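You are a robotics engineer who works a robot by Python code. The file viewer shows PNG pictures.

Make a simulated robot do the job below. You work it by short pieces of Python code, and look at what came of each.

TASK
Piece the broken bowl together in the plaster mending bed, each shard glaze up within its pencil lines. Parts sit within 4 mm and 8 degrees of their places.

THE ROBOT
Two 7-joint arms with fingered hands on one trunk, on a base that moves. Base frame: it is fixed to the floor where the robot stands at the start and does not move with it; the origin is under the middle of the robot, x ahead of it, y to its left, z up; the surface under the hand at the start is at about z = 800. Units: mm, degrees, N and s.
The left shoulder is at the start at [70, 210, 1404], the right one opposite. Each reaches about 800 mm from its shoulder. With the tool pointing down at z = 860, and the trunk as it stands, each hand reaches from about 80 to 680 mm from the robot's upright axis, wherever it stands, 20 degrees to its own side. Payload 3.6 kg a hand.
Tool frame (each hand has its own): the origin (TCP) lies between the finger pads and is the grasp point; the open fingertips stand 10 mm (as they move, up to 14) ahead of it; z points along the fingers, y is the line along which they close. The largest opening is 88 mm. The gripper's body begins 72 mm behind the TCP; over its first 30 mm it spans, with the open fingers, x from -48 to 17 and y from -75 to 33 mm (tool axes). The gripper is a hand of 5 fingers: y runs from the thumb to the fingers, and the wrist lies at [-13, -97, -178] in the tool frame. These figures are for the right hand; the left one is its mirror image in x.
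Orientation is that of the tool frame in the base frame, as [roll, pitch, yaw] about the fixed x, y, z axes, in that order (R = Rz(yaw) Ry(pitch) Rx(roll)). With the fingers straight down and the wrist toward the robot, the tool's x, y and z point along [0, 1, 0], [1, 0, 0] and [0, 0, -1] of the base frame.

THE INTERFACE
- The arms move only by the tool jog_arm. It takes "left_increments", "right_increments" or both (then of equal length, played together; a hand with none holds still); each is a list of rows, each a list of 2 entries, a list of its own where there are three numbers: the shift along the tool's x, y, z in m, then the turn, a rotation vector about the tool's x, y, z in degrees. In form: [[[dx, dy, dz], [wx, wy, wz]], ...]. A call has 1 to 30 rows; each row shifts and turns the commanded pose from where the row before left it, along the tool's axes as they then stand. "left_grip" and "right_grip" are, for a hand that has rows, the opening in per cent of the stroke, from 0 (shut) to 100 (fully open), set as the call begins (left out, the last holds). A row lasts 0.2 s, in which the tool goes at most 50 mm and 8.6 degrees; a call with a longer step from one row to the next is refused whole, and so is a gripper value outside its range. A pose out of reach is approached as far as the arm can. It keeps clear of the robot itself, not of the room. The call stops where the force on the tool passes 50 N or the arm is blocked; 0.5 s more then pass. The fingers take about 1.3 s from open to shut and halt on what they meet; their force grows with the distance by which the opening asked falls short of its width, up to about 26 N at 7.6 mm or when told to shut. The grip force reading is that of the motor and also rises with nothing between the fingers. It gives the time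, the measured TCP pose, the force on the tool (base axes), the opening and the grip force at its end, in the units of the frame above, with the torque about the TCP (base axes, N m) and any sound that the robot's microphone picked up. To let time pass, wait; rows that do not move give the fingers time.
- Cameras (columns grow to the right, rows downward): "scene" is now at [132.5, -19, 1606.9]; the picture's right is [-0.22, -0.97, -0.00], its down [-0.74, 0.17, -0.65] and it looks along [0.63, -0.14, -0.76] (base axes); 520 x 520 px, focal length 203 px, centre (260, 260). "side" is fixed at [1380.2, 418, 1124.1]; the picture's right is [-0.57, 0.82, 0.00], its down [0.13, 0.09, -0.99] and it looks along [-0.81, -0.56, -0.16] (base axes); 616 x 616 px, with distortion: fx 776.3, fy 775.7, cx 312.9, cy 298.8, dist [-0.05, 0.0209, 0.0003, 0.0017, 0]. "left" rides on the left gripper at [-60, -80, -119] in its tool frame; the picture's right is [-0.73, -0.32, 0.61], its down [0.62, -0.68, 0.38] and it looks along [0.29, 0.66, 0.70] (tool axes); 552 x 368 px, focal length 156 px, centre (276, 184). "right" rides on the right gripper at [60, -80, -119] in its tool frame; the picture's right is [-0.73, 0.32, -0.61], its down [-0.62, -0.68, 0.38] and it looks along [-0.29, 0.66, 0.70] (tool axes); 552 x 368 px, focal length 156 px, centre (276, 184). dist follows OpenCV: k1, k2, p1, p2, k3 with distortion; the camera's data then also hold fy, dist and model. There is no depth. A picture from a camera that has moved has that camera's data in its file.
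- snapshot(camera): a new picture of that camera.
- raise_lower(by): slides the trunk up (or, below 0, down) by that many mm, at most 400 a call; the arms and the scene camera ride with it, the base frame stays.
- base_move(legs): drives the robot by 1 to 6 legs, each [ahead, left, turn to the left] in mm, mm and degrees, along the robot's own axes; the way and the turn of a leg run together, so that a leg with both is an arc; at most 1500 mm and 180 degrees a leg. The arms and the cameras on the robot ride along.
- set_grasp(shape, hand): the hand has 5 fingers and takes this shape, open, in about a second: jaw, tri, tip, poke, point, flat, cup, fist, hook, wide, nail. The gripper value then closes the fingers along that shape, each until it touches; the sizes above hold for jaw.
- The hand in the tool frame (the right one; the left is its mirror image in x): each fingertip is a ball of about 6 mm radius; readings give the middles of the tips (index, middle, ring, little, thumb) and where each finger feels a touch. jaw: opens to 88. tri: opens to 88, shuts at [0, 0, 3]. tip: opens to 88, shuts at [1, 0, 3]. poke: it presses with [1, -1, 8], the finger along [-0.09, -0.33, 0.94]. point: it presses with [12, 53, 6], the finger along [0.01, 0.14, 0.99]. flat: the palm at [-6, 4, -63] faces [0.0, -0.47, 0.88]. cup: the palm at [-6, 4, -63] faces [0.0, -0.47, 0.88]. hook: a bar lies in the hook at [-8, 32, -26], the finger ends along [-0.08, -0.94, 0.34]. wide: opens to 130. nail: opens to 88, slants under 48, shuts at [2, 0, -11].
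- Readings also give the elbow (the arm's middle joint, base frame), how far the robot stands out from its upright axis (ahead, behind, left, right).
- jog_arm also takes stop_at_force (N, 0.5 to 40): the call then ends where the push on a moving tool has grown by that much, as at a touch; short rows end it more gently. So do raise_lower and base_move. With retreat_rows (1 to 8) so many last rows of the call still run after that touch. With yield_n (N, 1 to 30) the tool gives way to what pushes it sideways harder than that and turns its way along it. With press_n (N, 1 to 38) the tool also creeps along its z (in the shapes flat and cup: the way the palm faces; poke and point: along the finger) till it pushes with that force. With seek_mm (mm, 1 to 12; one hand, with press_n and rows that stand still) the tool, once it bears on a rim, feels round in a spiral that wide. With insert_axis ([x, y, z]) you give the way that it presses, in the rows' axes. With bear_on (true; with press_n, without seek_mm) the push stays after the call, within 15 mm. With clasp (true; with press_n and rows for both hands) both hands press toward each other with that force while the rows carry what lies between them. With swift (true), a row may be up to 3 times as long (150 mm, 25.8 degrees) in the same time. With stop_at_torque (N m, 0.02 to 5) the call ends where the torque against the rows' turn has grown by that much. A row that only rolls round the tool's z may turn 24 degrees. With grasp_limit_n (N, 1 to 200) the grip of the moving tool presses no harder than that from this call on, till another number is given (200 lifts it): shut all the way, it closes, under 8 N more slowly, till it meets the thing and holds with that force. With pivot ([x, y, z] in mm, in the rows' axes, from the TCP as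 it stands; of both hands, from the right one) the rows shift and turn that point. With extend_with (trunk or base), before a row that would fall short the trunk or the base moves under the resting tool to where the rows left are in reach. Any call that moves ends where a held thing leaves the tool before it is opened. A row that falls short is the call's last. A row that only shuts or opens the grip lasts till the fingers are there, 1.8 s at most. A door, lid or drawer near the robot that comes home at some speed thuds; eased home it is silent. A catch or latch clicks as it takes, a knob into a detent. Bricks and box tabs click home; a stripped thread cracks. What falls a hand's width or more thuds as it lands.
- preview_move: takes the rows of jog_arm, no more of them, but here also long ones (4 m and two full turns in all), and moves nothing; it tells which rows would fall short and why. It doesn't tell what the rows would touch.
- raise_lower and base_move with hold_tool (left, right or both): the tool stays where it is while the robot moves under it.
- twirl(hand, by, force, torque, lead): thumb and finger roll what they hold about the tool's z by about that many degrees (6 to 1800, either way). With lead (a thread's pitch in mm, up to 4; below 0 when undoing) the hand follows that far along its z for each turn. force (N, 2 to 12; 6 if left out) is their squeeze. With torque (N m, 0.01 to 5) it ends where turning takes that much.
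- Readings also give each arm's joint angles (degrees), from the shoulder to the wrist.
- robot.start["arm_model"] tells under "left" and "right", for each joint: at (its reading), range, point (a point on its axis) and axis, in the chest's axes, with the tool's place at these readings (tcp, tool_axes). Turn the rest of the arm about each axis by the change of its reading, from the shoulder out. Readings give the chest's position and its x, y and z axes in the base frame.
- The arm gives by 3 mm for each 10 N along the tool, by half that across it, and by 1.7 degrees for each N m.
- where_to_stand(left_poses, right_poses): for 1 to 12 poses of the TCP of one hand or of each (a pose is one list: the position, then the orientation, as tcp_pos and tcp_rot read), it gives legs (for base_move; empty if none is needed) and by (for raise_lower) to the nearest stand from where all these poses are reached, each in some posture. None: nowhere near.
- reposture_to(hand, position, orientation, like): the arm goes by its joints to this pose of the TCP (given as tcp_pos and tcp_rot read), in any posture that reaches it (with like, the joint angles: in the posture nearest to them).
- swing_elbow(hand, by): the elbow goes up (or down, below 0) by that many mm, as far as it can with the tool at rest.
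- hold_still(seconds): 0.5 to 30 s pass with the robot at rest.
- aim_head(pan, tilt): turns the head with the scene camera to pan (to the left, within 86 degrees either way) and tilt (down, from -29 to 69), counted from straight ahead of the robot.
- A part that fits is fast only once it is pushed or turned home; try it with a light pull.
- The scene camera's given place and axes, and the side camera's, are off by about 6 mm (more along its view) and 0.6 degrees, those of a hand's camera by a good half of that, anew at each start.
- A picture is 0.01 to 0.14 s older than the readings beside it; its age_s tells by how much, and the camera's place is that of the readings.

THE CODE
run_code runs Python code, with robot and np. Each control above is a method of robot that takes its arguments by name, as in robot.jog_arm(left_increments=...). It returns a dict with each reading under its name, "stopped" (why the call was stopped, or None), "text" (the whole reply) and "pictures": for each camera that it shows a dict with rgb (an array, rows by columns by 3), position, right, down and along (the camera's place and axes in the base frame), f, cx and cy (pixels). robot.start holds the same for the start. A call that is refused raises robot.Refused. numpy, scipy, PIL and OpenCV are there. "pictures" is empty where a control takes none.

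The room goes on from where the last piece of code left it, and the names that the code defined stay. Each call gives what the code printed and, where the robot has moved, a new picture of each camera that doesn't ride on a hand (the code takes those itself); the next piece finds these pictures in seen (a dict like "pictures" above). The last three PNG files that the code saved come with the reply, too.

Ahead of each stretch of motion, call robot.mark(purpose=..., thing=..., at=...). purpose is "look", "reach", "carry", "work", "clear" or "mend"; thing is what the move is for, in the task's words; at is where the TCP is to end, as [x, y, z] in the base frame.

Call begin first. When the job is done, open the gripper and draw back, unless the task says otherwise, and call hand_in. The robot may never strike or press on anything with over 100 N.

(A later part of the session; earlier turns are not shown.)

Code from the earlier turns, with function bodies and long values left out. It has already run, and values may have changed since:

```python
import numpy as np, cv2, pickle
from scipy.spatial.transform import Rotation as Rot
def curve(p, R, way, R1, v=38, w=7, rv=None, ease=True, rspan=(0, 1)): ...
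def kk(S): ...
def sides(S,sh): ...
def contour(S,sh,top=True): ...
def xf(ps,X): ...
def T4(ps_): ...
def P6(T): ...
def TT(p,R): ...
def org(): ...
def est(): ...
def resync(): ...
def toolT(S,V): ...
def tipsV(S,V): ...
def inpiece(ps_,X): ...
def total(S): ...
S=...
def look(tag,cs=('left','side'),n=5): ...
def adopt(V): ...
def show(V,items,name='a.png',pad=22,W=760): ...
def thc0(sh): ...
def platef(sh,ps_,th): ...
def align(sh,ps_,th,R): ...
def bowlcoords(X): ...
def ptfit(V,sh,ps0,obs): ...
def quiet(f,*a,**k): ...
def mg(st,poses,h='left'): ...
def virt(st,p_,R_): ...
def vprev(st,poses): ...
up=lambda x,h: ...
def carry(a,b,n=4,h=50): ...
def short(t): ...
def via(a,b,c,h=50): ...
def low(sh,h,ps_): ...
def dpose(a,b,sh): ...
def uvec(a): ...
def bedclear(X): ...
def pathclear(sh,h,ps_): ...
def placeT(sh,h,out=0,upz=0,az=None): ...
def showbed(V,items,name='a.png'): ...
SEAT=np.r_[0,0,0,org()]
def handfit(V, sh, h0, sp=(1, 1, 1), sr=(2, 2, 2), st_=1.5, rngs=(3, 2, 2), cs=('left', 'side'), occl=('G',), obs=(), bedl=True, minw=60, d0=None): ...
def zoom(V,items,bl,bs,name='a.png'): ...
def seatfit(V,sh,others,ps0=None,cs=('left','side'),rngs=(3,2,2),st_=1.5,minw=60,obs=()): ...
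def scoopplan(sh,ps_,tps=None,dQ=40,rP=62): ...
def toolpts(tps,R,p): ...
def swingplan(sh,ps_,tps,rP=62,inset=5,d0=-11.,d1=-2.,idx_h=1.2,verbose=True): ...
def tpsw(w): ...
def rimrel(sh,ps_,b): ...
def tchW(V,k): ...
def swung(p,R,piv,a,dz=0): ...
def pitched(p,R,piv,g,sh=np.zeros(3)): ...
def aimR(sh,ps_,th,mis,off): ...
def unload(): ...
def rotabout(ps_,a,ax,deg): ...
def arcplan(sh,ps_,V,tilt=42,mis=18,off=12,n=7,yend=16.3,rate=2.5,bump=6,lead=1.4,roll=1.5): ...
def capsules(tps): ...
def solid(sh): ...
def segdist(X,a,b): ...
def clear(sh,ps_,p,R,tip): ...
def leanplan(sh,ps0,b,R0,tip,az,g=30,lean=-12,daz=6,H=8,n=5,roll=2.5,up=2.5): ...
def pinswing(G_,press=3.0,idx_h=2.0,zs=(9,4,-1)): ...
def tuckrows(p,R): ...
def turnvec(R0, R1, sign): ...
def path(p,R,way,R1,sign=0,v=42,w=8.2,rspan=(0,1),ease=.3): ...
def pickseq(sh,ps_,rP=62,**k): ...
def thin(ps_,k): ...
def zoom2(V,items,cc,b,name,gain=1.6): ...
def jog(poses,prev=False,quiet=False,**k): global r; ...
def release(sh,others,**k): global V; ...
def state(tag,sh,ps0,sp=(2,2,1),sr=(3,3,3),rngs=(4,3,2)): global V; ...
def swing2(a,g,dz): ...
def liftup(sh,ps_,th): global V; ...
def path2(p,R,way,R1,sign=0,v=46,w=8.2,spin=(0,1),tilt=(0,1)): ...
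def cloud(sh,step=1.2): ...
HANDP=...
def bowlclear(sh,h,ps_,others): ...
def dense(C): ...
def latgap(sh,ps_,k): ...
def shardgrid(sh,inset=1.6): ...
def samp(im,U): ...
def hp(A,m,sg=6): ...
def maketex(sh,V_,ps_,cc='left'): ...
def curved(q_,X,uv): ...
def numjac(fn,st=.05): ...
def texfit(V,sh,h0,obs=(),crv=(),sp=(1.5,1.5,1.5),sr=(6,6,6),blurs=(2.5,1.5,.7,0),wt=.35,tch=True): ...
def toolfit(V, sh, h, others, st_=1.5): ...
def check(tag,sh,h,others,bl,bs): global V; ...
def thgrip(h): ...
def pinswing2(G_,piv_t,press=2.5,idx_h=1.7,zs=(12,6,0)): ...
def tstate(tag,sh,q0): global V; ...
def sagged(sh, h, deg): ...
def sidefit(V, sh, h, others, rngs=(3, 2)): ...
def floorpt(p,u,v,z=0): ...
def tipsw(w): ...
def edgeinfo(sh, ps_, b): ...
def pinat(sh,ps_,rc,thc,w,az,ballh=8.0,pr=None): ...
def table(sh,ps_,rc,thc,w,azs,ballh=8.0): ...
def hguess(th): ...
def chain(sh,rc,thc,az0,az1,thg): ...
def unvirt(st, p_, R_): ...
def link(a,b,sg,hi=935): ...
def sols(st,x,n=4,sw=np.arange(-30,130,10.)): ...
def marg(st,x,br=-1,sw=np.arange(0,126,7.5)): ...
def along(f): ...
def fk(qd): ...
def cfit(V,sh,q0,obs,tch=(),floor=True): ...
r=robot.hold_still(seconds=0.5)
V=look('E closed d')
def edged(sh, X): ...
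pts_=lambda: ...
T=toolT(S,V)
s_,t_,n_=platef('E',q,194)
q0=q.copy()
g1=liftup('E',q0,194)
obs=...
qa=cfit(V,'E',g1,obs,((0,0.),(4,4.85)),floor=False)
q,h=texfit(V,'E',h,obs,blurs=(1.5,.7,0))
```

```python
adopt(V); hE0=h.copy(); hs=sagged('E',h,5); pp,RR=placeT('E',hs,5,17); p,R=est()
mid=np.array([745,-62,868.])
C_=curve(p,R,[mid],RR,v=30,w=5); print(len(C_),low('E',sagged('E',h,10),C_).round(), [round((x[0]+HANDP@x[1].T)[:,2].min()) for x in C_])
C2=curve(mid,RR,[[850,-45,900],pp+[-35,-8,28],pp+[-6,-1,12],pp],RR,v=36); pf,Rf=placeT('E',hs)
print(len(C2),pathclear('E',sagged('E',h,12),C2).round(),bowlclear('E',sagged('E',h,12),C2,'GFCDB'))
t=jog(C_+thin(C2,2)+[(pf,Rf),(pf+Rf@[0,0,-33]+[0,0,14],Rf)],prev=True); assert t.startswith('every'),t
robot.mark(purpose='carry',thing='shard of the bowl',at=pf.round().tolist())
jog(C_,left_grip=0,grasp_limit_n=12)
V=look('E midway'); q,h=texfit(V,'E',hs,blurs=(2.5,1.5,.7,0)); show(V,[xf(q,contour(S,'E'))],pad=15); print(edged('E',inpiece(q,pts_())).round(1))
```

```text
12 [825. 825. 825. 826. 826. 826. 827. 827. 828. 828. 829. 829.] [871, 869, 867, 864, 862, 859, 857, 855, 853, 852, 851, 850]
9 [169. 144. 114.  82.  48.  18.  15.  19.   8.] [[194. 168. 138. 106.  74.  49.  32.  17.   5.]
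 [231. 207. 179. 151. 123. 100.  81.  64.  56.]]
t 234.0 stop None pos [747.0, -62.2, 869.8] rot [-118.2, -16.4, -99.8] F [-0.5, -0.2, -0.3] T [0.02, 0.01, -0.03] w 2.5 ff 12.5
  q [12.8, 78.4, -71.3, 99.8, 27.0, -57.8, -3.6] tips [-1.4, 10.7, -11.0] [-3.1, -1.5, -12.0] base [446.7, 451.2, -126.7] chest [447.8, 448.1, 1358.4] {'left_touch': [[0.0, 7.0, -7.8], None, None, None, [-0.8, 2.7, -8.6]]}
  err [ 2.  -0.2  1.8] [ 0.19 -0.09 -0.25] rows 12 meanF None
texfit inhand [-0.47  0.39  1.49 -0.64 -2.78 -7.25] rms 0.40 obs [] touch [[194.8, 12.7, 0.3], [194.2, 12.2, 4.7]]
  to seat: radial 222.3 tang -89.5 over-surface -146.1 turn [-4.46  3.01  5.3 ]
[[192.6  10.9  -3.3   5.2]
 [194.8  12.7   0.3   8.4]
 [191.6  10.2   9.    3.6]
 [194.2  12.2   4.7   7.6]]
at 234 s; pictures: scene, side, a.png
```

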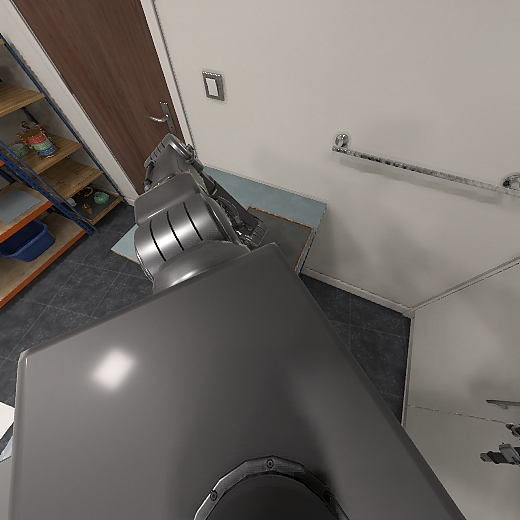

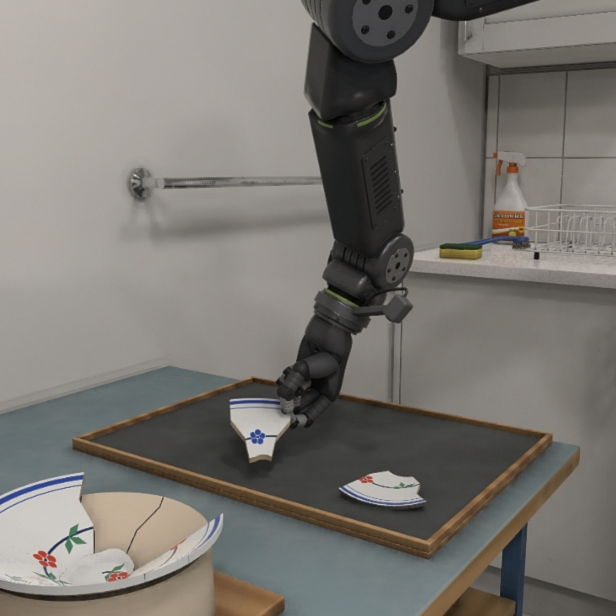

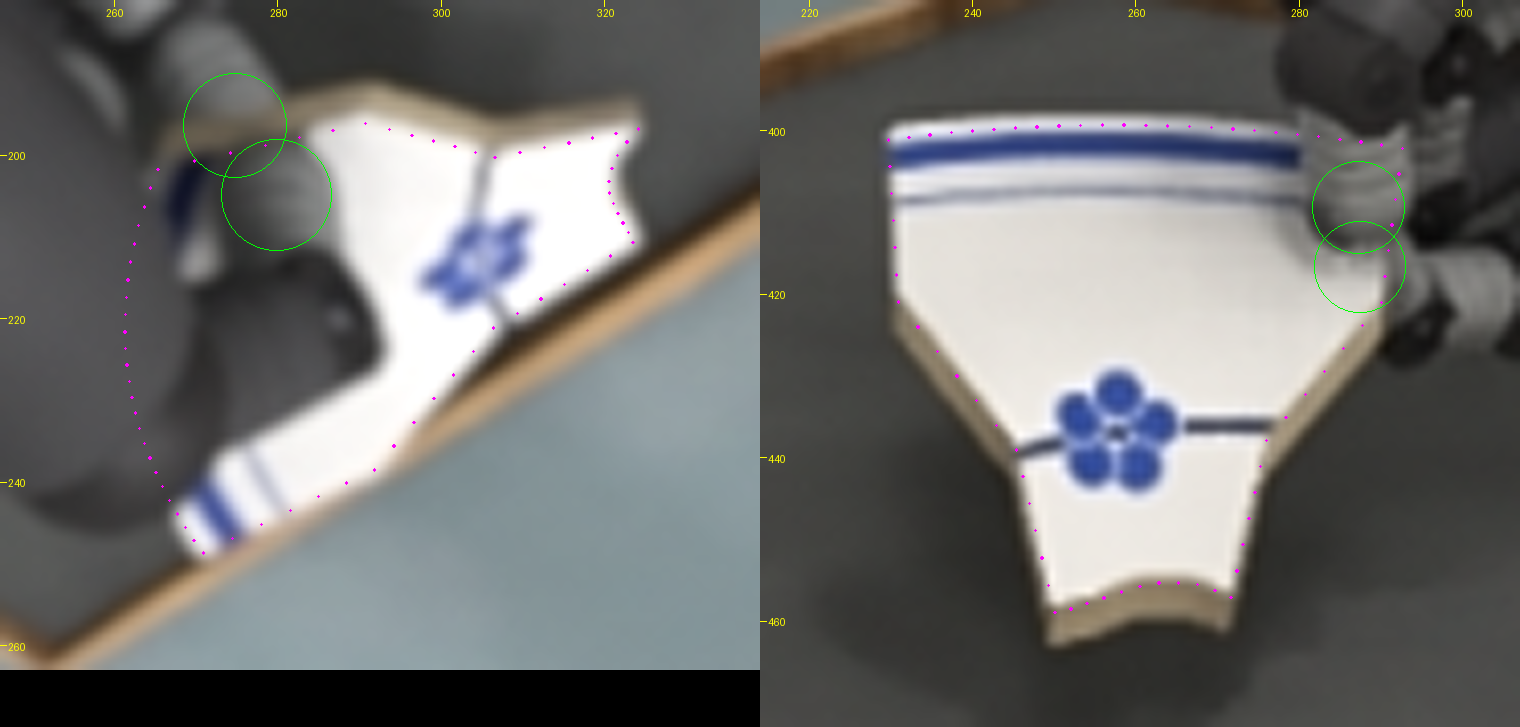

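```python
obs=[('side','Lr',(229.4,399.6)),('side','Li',(249.5,458.4)),('side','Ri',(271.8,456.6))]
q,h=texfit(V,'E',h,obs,blurs=(1.5,.7,0),sr=(3,3,3))
resync(); p,R=est(); pp,RR=placeT('E',h,6,15); pf,Rf=placeT('E',h)
C2=curve(p,R,[[850,-45,900],pp+[-35,-8,28],pp+[-6,-1,12],pp],RR,v=32,rspan=(0,.8))
print(len(C2),pathclear('E',sagged('E',h,6),C2).round(),bowlclear('E',sagged('E',h,6),C2,'GFCDB'))
t=jog(C2+[(pf,Rf),(pf+Rf@[0,0,-33]+[0,0,14],Rf)],prev=True); assert t.startswith('every'),t
robot.mark(purpose='carry',thing='shard of the bowl',at=pf.round().tolist())
jog(C2)
V=look('E hoverbed'); toolfit(V,'E',h,'GFCDB'); q=P6(toolT(S,V)@T4(h))
zoom2(V,[xf(q,contour(S,'E'))],'left',(255,165,350,260),'a.png',1.0)
zoom2(V,[xf(q,contour(S,'E'))],'side',(70,440,190,570),'b.png',1.2)
```

```text
texfit inhand [-0.34 -0.11 -0.39  0.23  0.36 -0.65] rms 0.43 obs [array([0.8, 0.7]), array([0.7, 0.3]), array([-0. ,  0.4])] touch [[195.1, 12.9, 0.2], [194.6, 12.4, 4.5]]
  to seat: radial 222.3 tang -89.8 over-surface -145.7 turn [-5.23  2.94  5.33]
10 [169. 148. 122.  94.  64.  34.  11.  17.  17.   7.] [[195. 172. 146. 118.  89.  62.  43.  28.  15.   5.]
 [231. 211. 187. 162. 137. 113.  94.  77.  63.  57.]]
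t 236.5 stop None pos [976.5, -17.7, 891.4] rot [-116.4, -10.7, -105.3] F [0.4, 0.2, -0.2] T [0.0, -0.02, 0.02] w 1.9 ff 12.2
  q [0.5, 92.5, -88.2, 84.6, 6.9, -20.7, 16.3] tips [-1.5, 11.8, -9.3] [-2.5, -1.4, -14.2] base [446.7, 451.1, -126.7] chest [448.7, 448.7, 1358.4] {'left_touch': [[0.0, 8.3, -7.0], None, None, None, [0.4, 4.2, -8.1]]}
  err [-0.87  0.18 -4.23] [-0.02 -0.01  0.16] rows 10 meanF None
tool [0.39 0.56 2.19 0.27 0.45 0.19] n 9 [12, 20, 33, 22, 18] rms 0.47
at 237 s; pictures: scene, side, a.png, b.png
```

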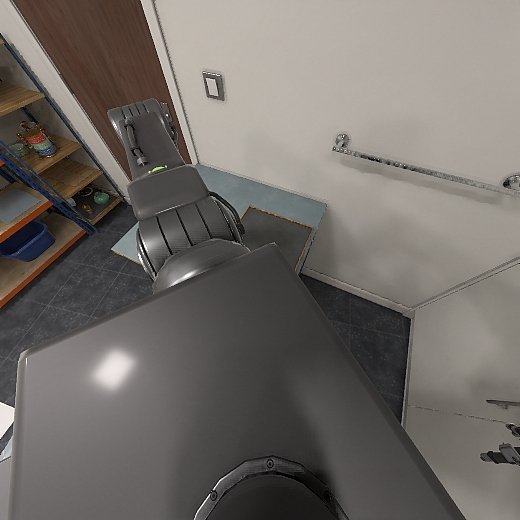

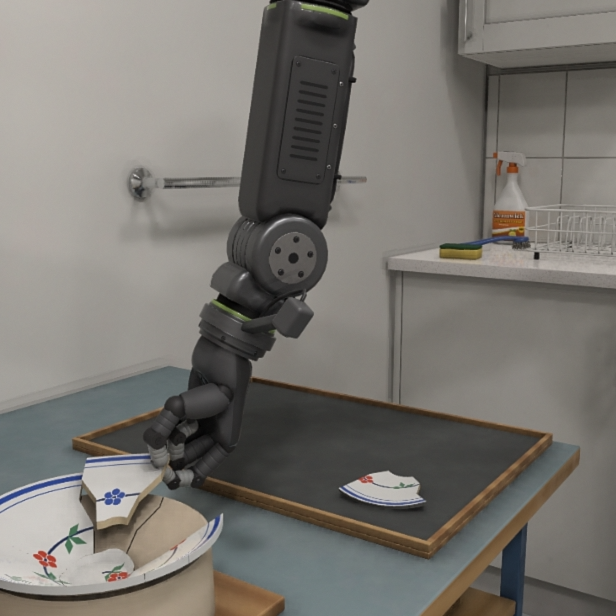

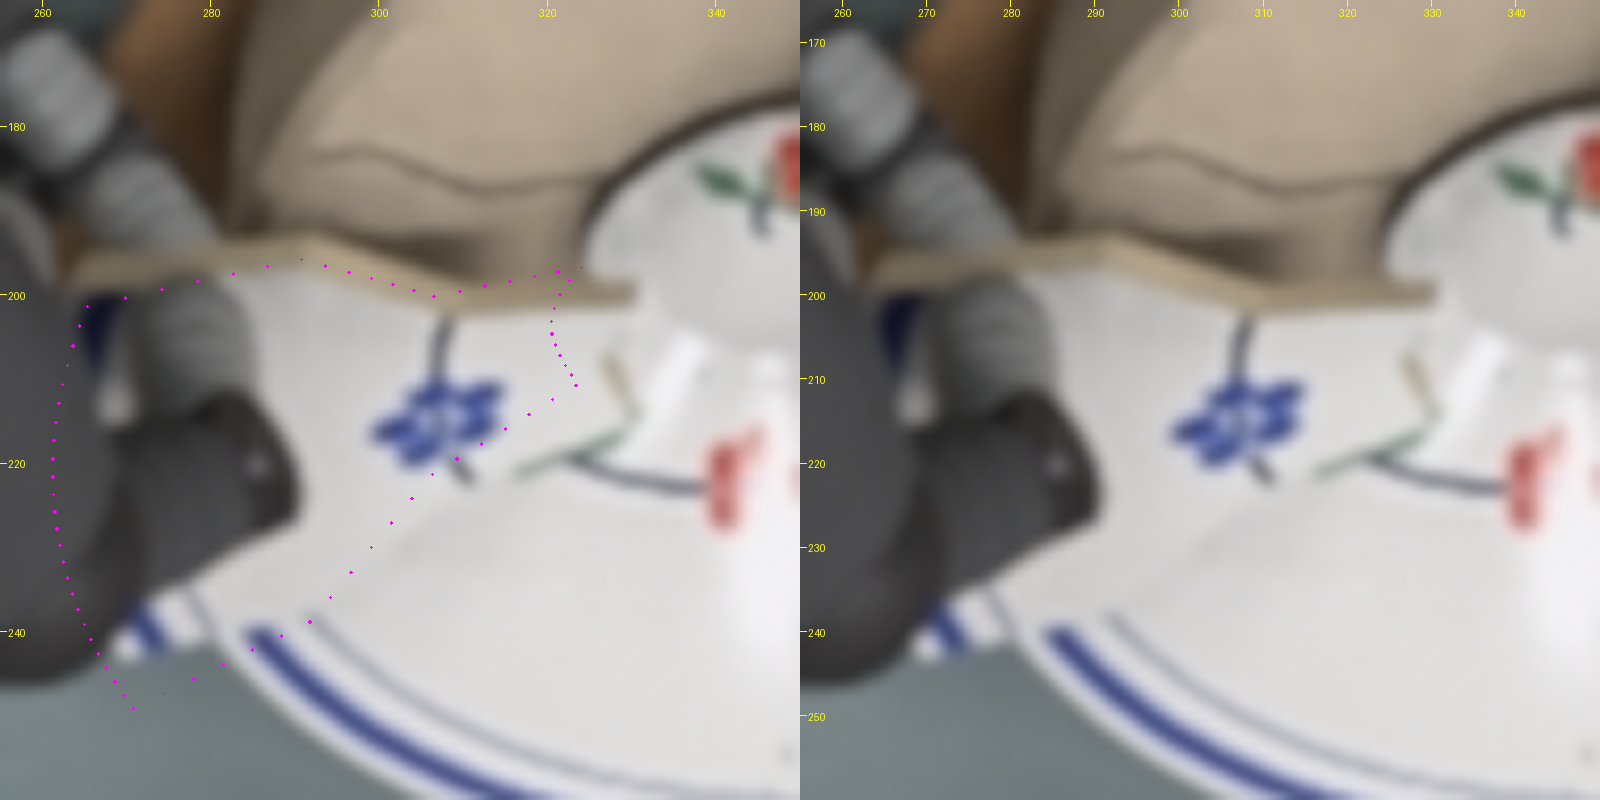

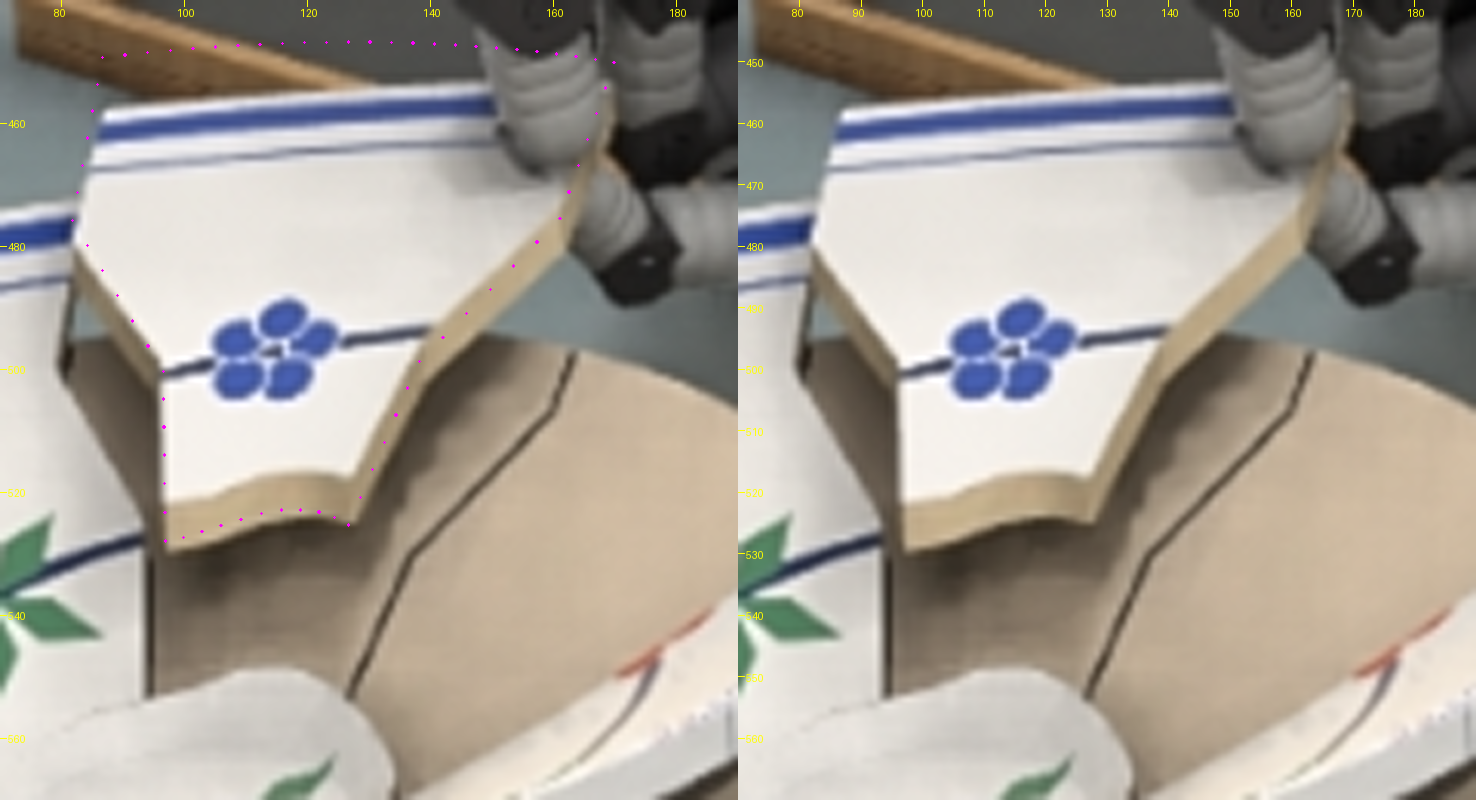

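```python
obs=[('side','Lr',(87.5,457.4)),('side','Li',(96.5,522)),('side','Ri',(127,517.8)),('side','Rr',(168.6,453.4)),('side','Lib',(97.5,529.8))]
qa=cfit(V,'E',q,obs+[('left','Rr',(263,199.3)),('left','Ri',(330,201.5))],((0,0.),(4,4.85)),floor=False); h=P6(np.linalg.inv(toolT(S,V))@T4(qa))
toolfit(V,'E',h,'GFCDB'); h=P6(np.linalg.inv(toolT(S,V))@T4(qa))
q,h=texfit(V,'E',h,obs,blurs=(1.5,.7,0),sr=(3,3,3)); print({k:round(latgap('E',q,k),1) for k in 'GB'})
print(edged('E',inpiece(q,pts_())).round(1))
zoom2(V,[xf(q,contour(S,'E'))],'left',(255,165,350,260),'a.png',1.0)
zoom2(V,[xf(q,contour(S,'E'))],'side',(70,440,190,570),'b.png',1.2)
pf,Rf=placeT('E',h); print(pf,Rot.from_matrix(Rf).as_euler('xyz',degrees=True))
b=pf+Rf@np.array(r['left_fingertips'][0])-org(); print('index ball r,z at seat',np.hypot(b[0],b[1]),b[2]+org()[2])
```

```text
res [-1.   0.5  0.2 -0.3 -0.6 -0.3  1.5 -0.6 -0.7 -0.2  0.5  0.4 -0.2 -1.5  0.8 -0.1]
tool [0.27 0.55 2.29 0.31 0.47 0.17] n 9 [14, 20, 33, 22, 19] rms 0.47
texfit inhand [ 0.43 -0.53  0.3  -0.19  0.05 -0.05] rms 0.47 obs [array([-1.3, -0.1]), array([-0.7, -0.5]), array([-1.2, -0.5]), array([ 0.1, -0.9]), array([-1.3, -0.4])] touch [[194.9, 12.5, 0.1], [194.6, 11.8, 4.3]]
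  to seat: radial 4.4 tang -0.6 over-surface 14.0 turn [10.13 -7.74  0.58]
{'G': 0.4, 'B': 1.0}
[[193.2  11.1  -3.4   5.9]
 [194.9  12.5   0.1   8.5]
 [190.1   9.    9.9   1.2]
 [194.6  11.8   4.3   8. ]]
[982.34 -13.54 877.39] [-122.05  -22.3  -104.17]
index ball r,z at seat 81.85494195270113 872.1356597373554
at 237 s; pictures: a.png, b.png
```

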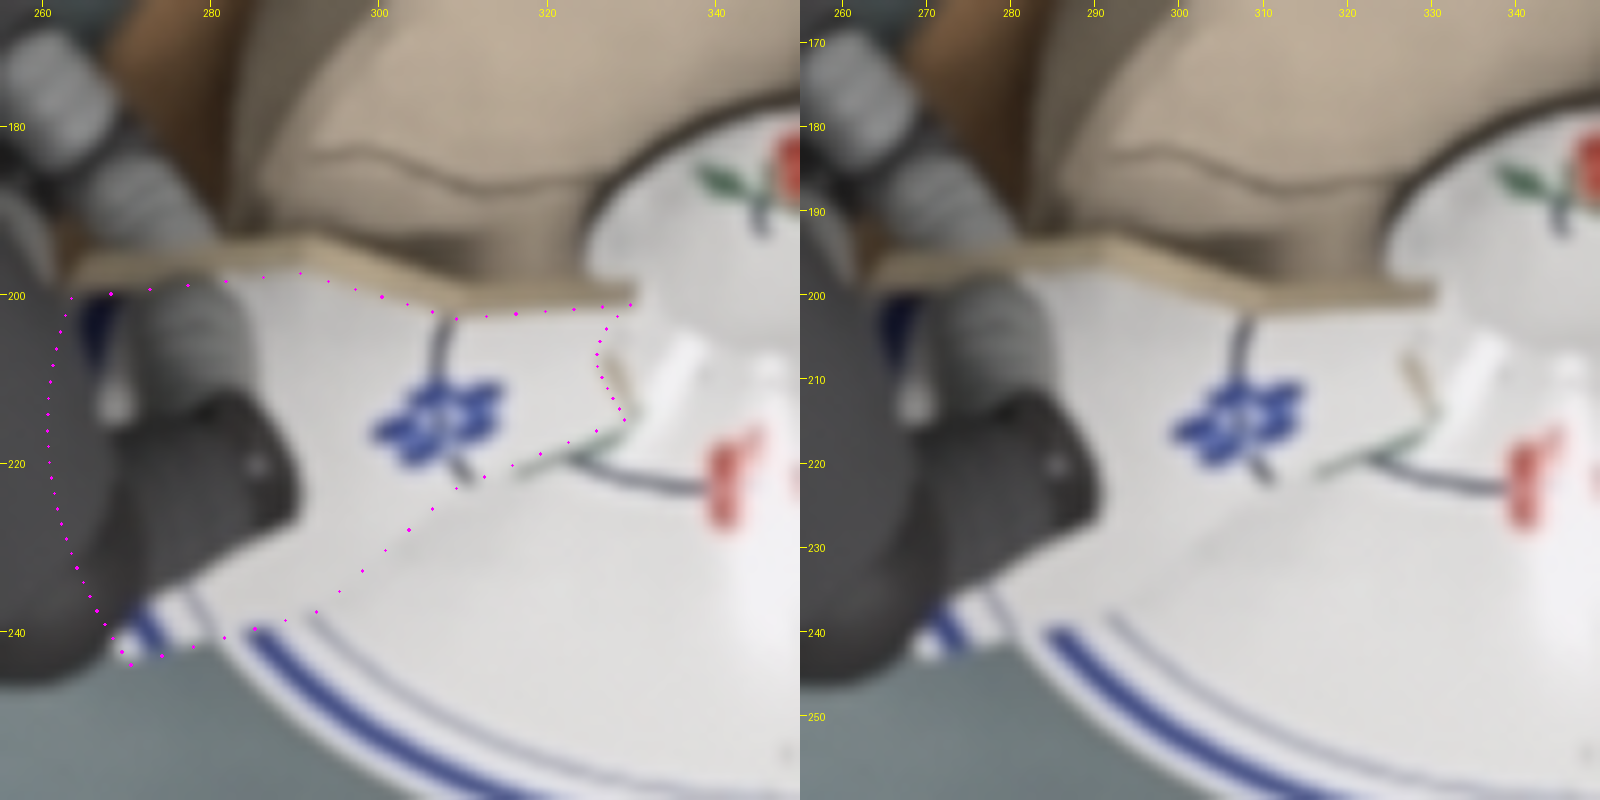

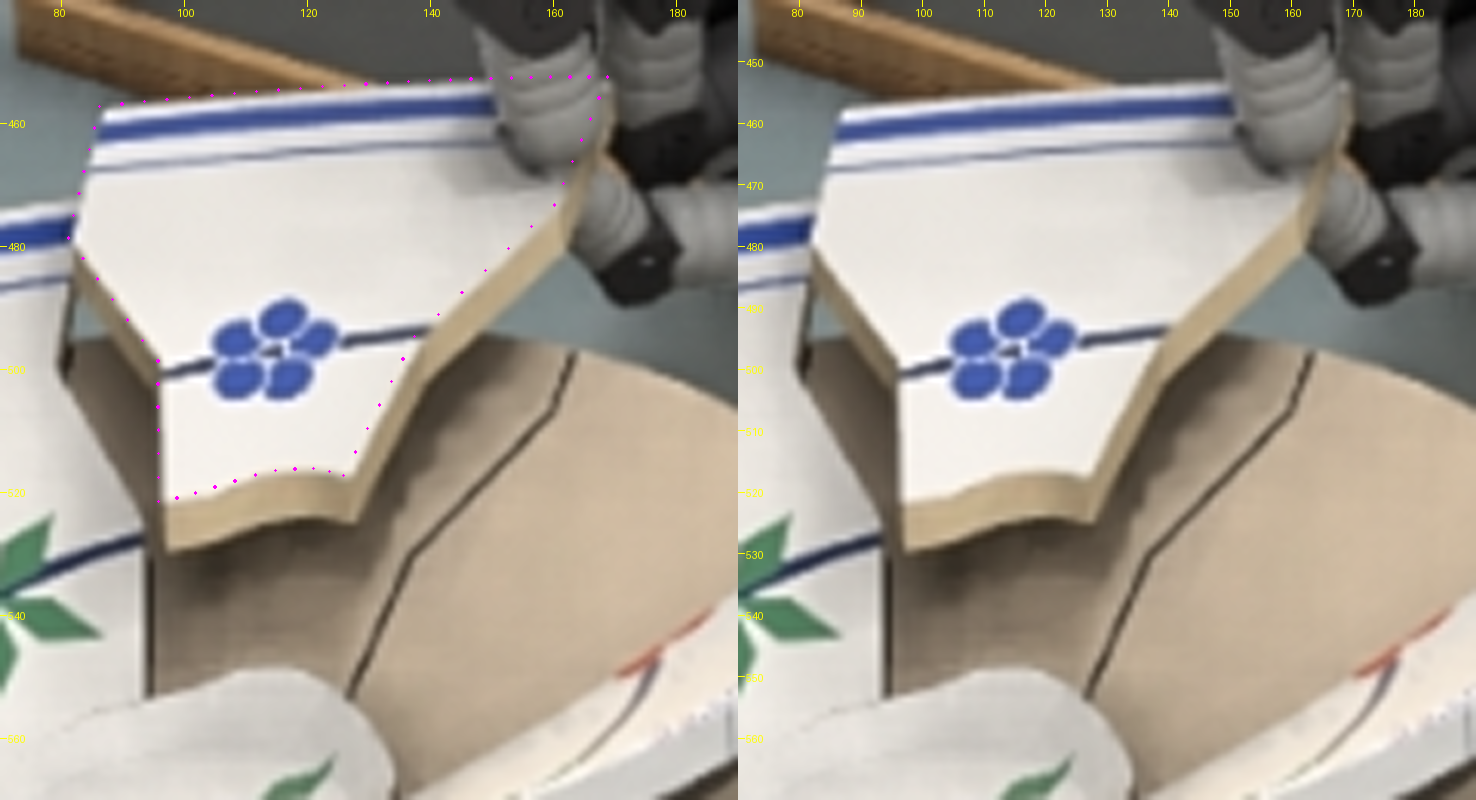

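```python
adopt(V); p,R=est(); pa,Ra=placeT('E',h,5,7); tg=np.cross([0,0,1],uvec(thc0('E'))); pa=pa-tg*.7
L=curve(p,R,[pa],Ra,v=4,w=3.2); print(len(L),bowlclear('E',h,L,'GFCDB'),pathclear('E',h,L))
t=jog(L+[(pf,Rf),(pf+Rf@[0,0,-33]+[0,0,14],Rf)],prev=True); assert t.startswith('every'),t
robot.mark(purpose='carry',thing='shard of the bowl',at=pf.round().tolist())
jog(L)
V=look('E over'); toolfit(V,'E',h,'GFCDB'); q=P6(toolT(S,V)@T4(h))
zoom2(V,[xf(q,contour(S,'E'))],'left',(255,165,350,260),'a.png',1.0)
zoom2(V,[xf(q,contour(S,'E'))],'side',(70,440,190,570),'b.png',1.2)
```

```text
5 [[ 2.  2.  2.  2.  2.]
 [57. 57. 57. 56. 56.]] [12.21 10.91  9.54  8.33  6.97]
t 238.0 stop None pos [977.0, -13.9, 885.6] rot [-121.7, -22.5, -104.2] F [-0.8, 0.4, -0.3] T [0.01, 0.02, -0.03] w 1.9 ff 12.0
  q [0.8, 91.5, -95.8, 83.5, -37.2, -26.1, 66.3] tips [-3.3, 11.7, -10.5] [-2.5, -1.4, -14.2] base [446.7, 451.2, -126.7] chest [448.6, 449.0, 1358.4] {'left_touch': [[-0.6, 9.2, -7.7], None, None, None, [-0.8, 3.7, -7.6]]}
  err [-0.77  1.79 -1.88] [-0.28 -0.26  0.11] rows 5 meanF None
tool [0.16 0.39 1.26 0.38 0.29 0.12] n 1 [13, 21, 33, 21, 20] rms 0.58
at 238 s; pictures: scene, side, a.png, b.png
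```

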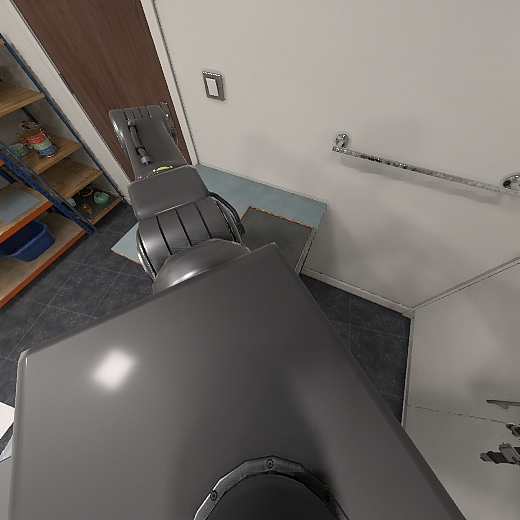

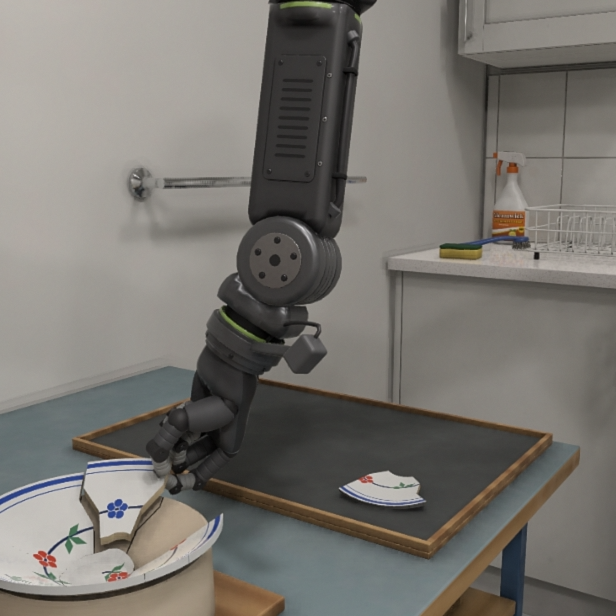

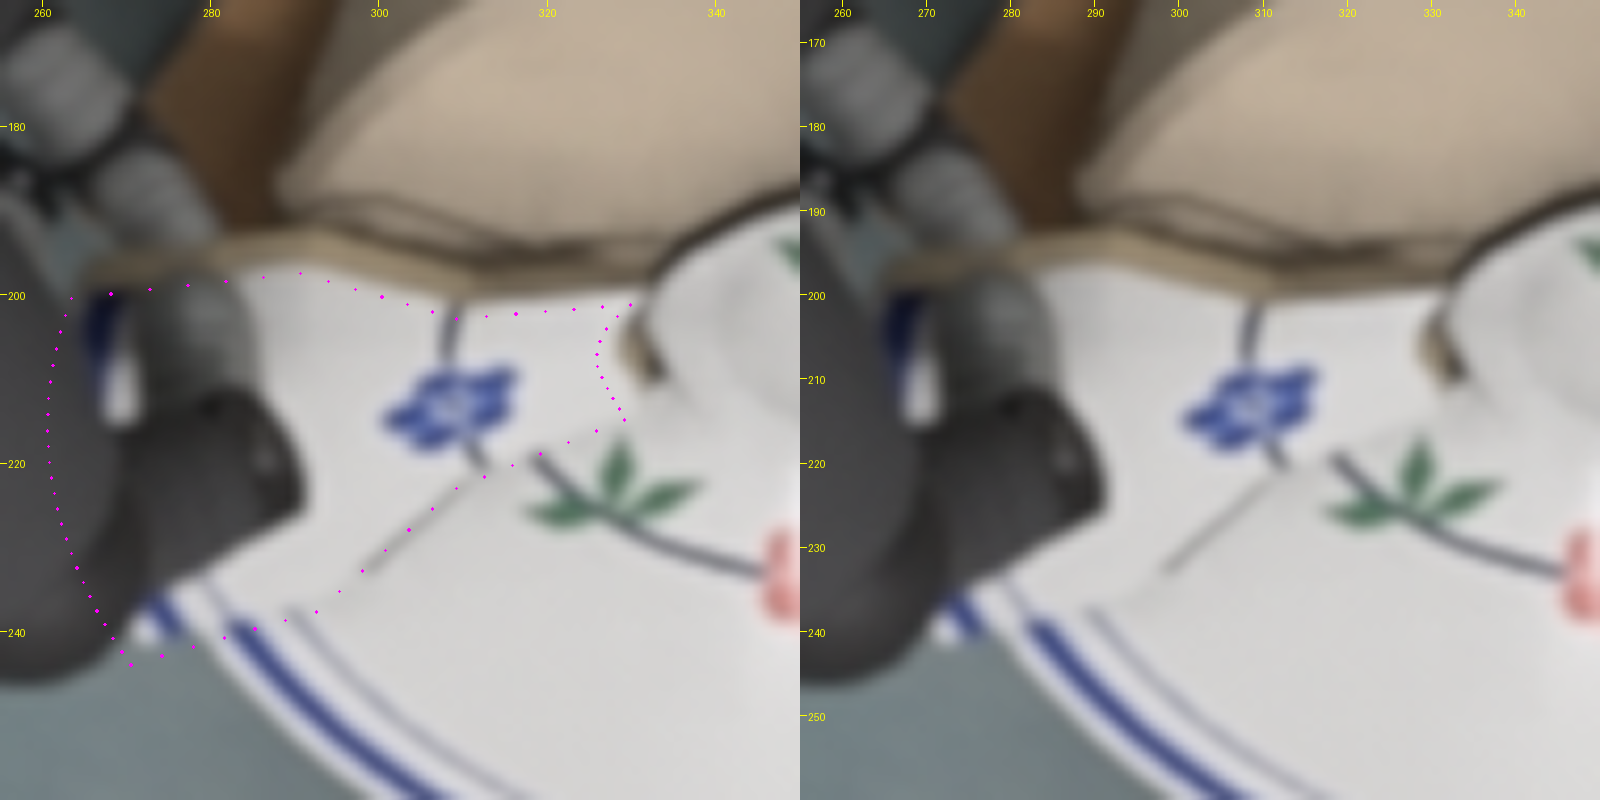

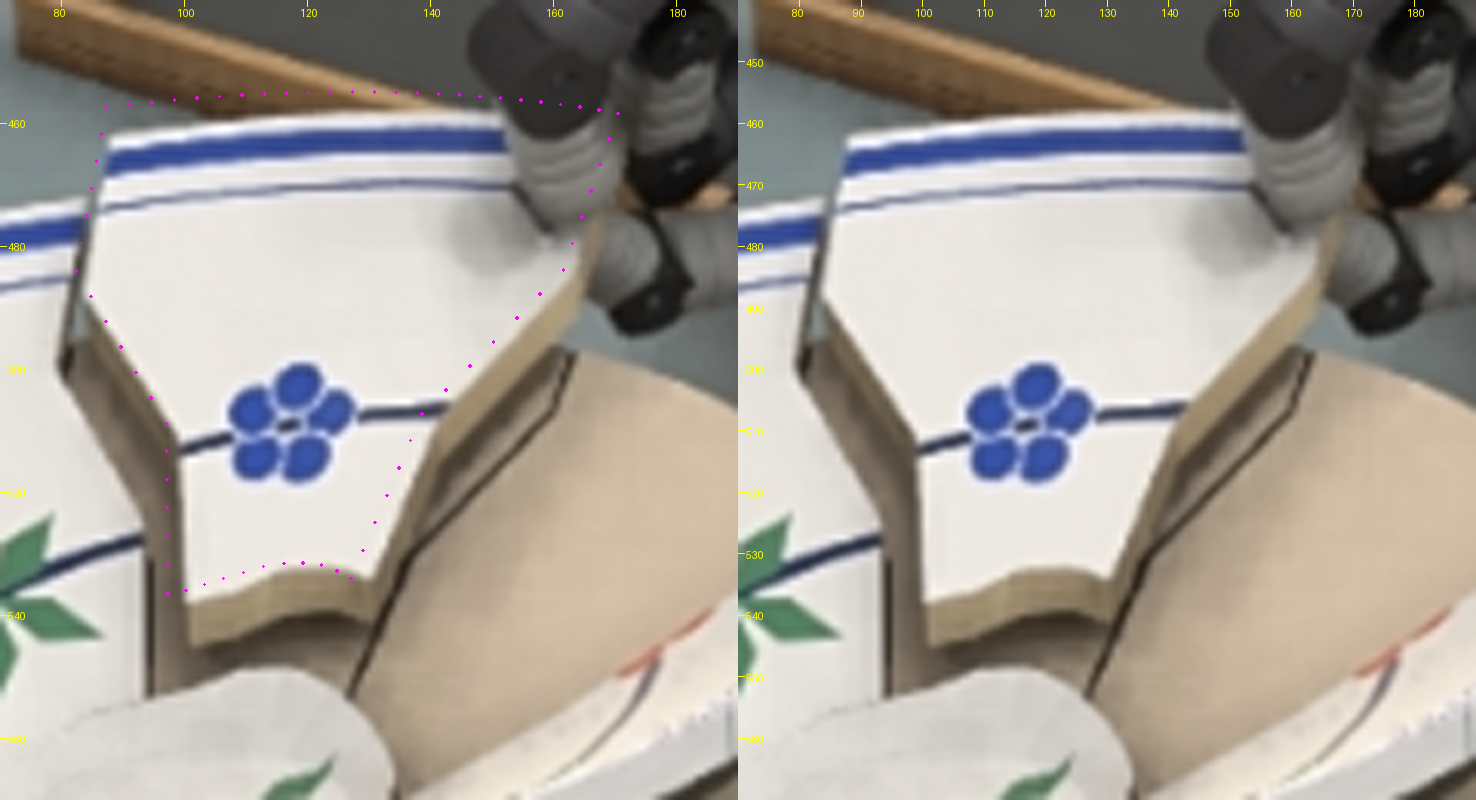

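```python
obs=[('side','Lr',(88,461.5)),('side','Li',(100,538)),('side','Ri',(130,534.3)),('side','Lib',(101.3,545.2))]
crv=[(True,np.array([120.,458.6])),(True,np.array([148.,458.0]))]
q,h=texfit(V,'E',h,obs,crv,blurs=(2.5,1.5,.7,0),sr=(3,3,3),sp=(2,2,2)); print({k:round(latgap('E',q,k),1) for k in 'GB'})
print(edged('E',inpiece(q,pts_())).round(1))
zoom2(V,[xf(q,contour(S,'E'))],'left',(255,165,350,260),'a.png',1.0)
zoom2(V,[xf(q,contour(S,'E')),xf(SEAT,contour(S,'E'))],'side',(70,450,190,570),'b.png',1.2)
for o,u_ in ((4,1),(3.5,0),(3,0),(2,0)):
    pf,Rf=placeT('E',h,o,u_); b=pf+Rf@np.array([-2.3,11.7,-10])-org(); n_=pf+Rf@np.array([-0.4,8.8,-7.4])-org(); print(o,u_,'index ball to bed edge',round(np.hypot(np.hypot(b[0],b[1])-80.3,b[2]+org()[2]-871),1),'nail r,z',np.hypot(n_[0],n_[1]).round(1),(n_[2]+org()[2]).round(1))
```

```text
texfit inhand [-0.68  0.43 -0.34  0.11 -2.3   2.24] rms 0.38 obs [array([-0.2,  0.1]), array([ 0.2, -0.1]), array([-0.1, -0.2]), array([-0.5,  0. ])] touch [[195.0, 11.8, -0.2], [194.7, 12.7, 5.2]]
  to seat: radial 3.7 tang -2.7 over-surface 7.4 turn [ 3.39 -0.35  0.89]
{'G': 1.4, 'B': 2.9}
[[192.4  10.8  -2.9   4.8]
 [195.   11.8  -0.2   8.6]
 [190.5   9.1  10.4   1.8]
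 [194.7  12.7   5.2   8.3]]
4 1 index ball to bed edge 7.6 nail r,z 83.1 878.2
3.5 0 index ball to bed edge 6.4 nail r,z 82.6 876.9
3 0 index ball to bed edge 5.8 nail r,z 82.1 876.5
2 0 index ball to bed edge 4.7 nail r,z 81.2 875.9
at 238 s; pictures: a.png, b.png
```

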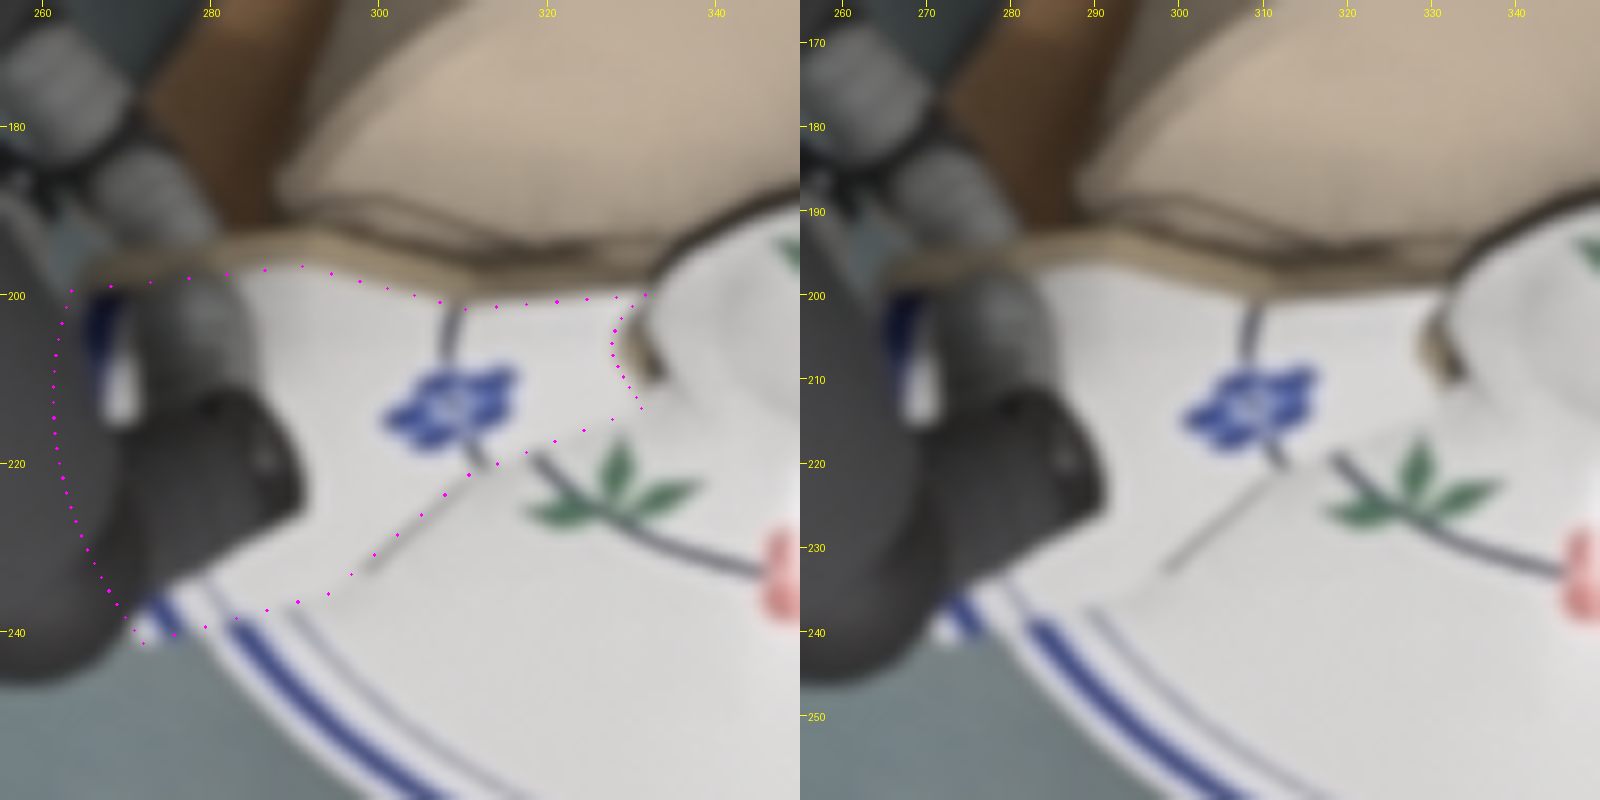

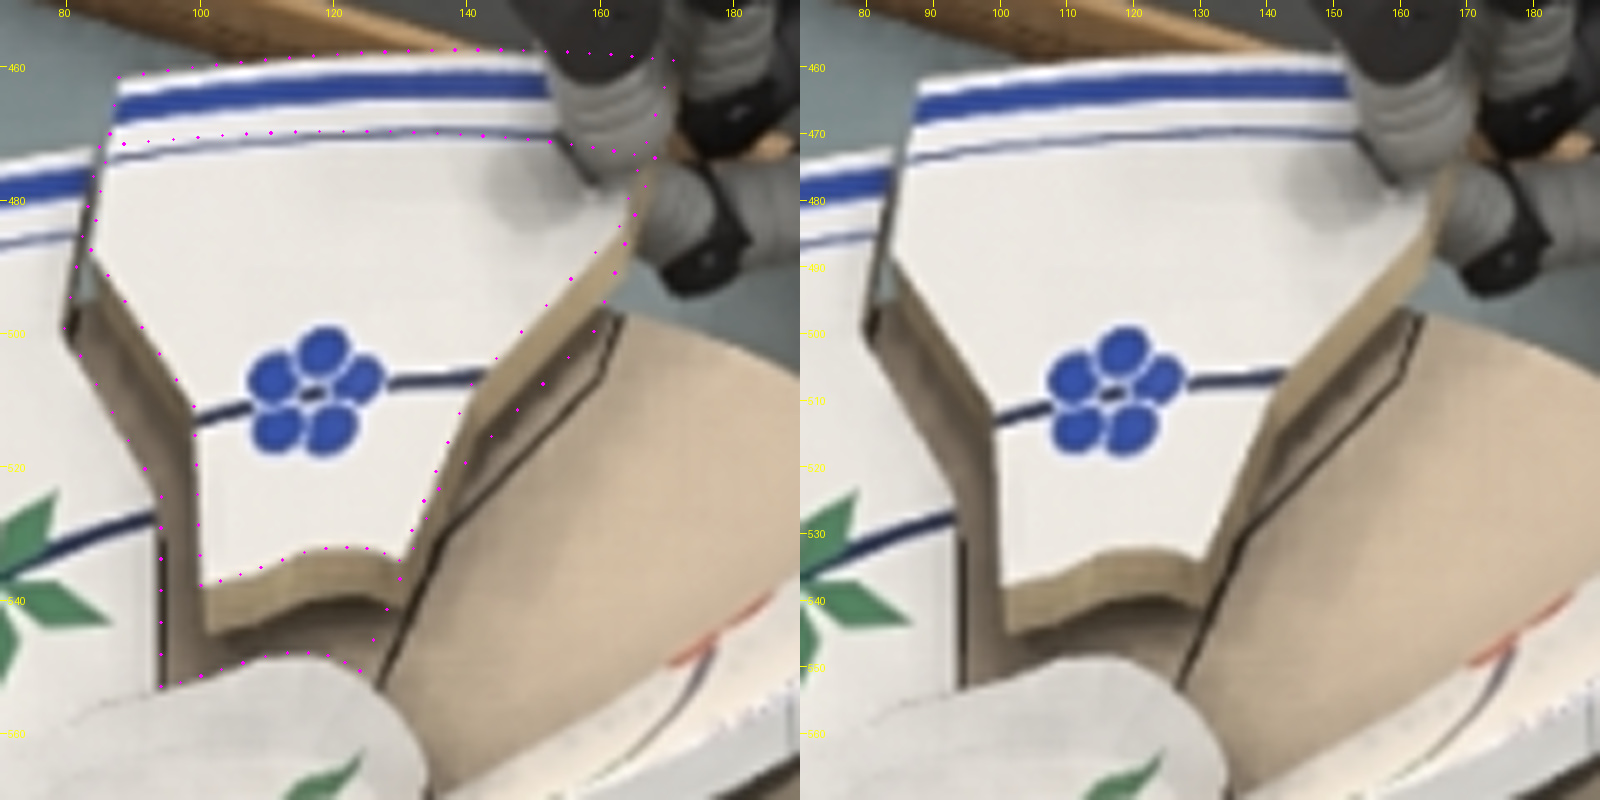

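```python
adopt(V)
L=[(placeT('E',h,o,u)[0]+tg*t_,placeT('E',h,o,u)[1]) for o,u,t_ in ((3.8,5.8,-1.8),(3.8,3,-1.2),(3.6,1,-.9),(3.1,0,-.4),(2.4,-.3,0))]
print([[round(latgap('E',P6(TT(*x)@T4(h)),k),1) for k in 'GB'] for x in L])
t=jog(L,prev=True); assert t.startswith('every'),t
robot.mark(purpose='carry',thing='shard of the bowl',at=L[-1][0].round().tolist())
jog(L,stop_at_force=2.5)
V=look('E down'); toolfit(V,'E',h,'GFCDB'); q=P6(toolT(S,V)@T4(h))
zoom2(V,[xf(q,contour(S,'E'))],'left',(255,165,350,260),'a.png',1.0)
zoom2(V,[xf(SEAT,contour(S,'E'))],'side',(70,450,190,570),'b.png',1.2)
```

```text
[[3.4, 2.9], [3.6, 2.3], [3.5, 2.0], [3.3, 1.5], [2.8, 1.0]]
t 239.8 stop stopped in row 5 (left hand): the force on the tool changed by as much as was asked; the commanded pose now lies on the row's line, as far along as the tool got pos [979.0, -17.1, 879.5] rot [-120.8, -25.9, -105.5] F [0.7, 0.4, 1.4] T [0.03, 0.0, -0.02] w 1.9 ff 12.2
  q [-0.2, 89.1, -96.7, 81.5, -41.1, -31.2, 70.8] tips [-3.3, 11.7, -10.5] [-2.5, -1.4, -14.2] base [446.7, 451.2, -126.7] chest [448.0, 448.9, 1358.4] {'left_touch': [[-0.9, 8.1, -8.0], None, None, None, [-2.4, 2.8, -8.7]]}
  err [-1.57 -1.29  0.22] [-0.71 -0.76 -0.05] rows 5 meanF None
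tool [ 0.43  0.84  0.91  0.16 -0.11 -0.03] n 0 [13, 21, 20, 17, 21] rms 0.53
at 240 s; pictures: scene, side, a.png, b.png
```

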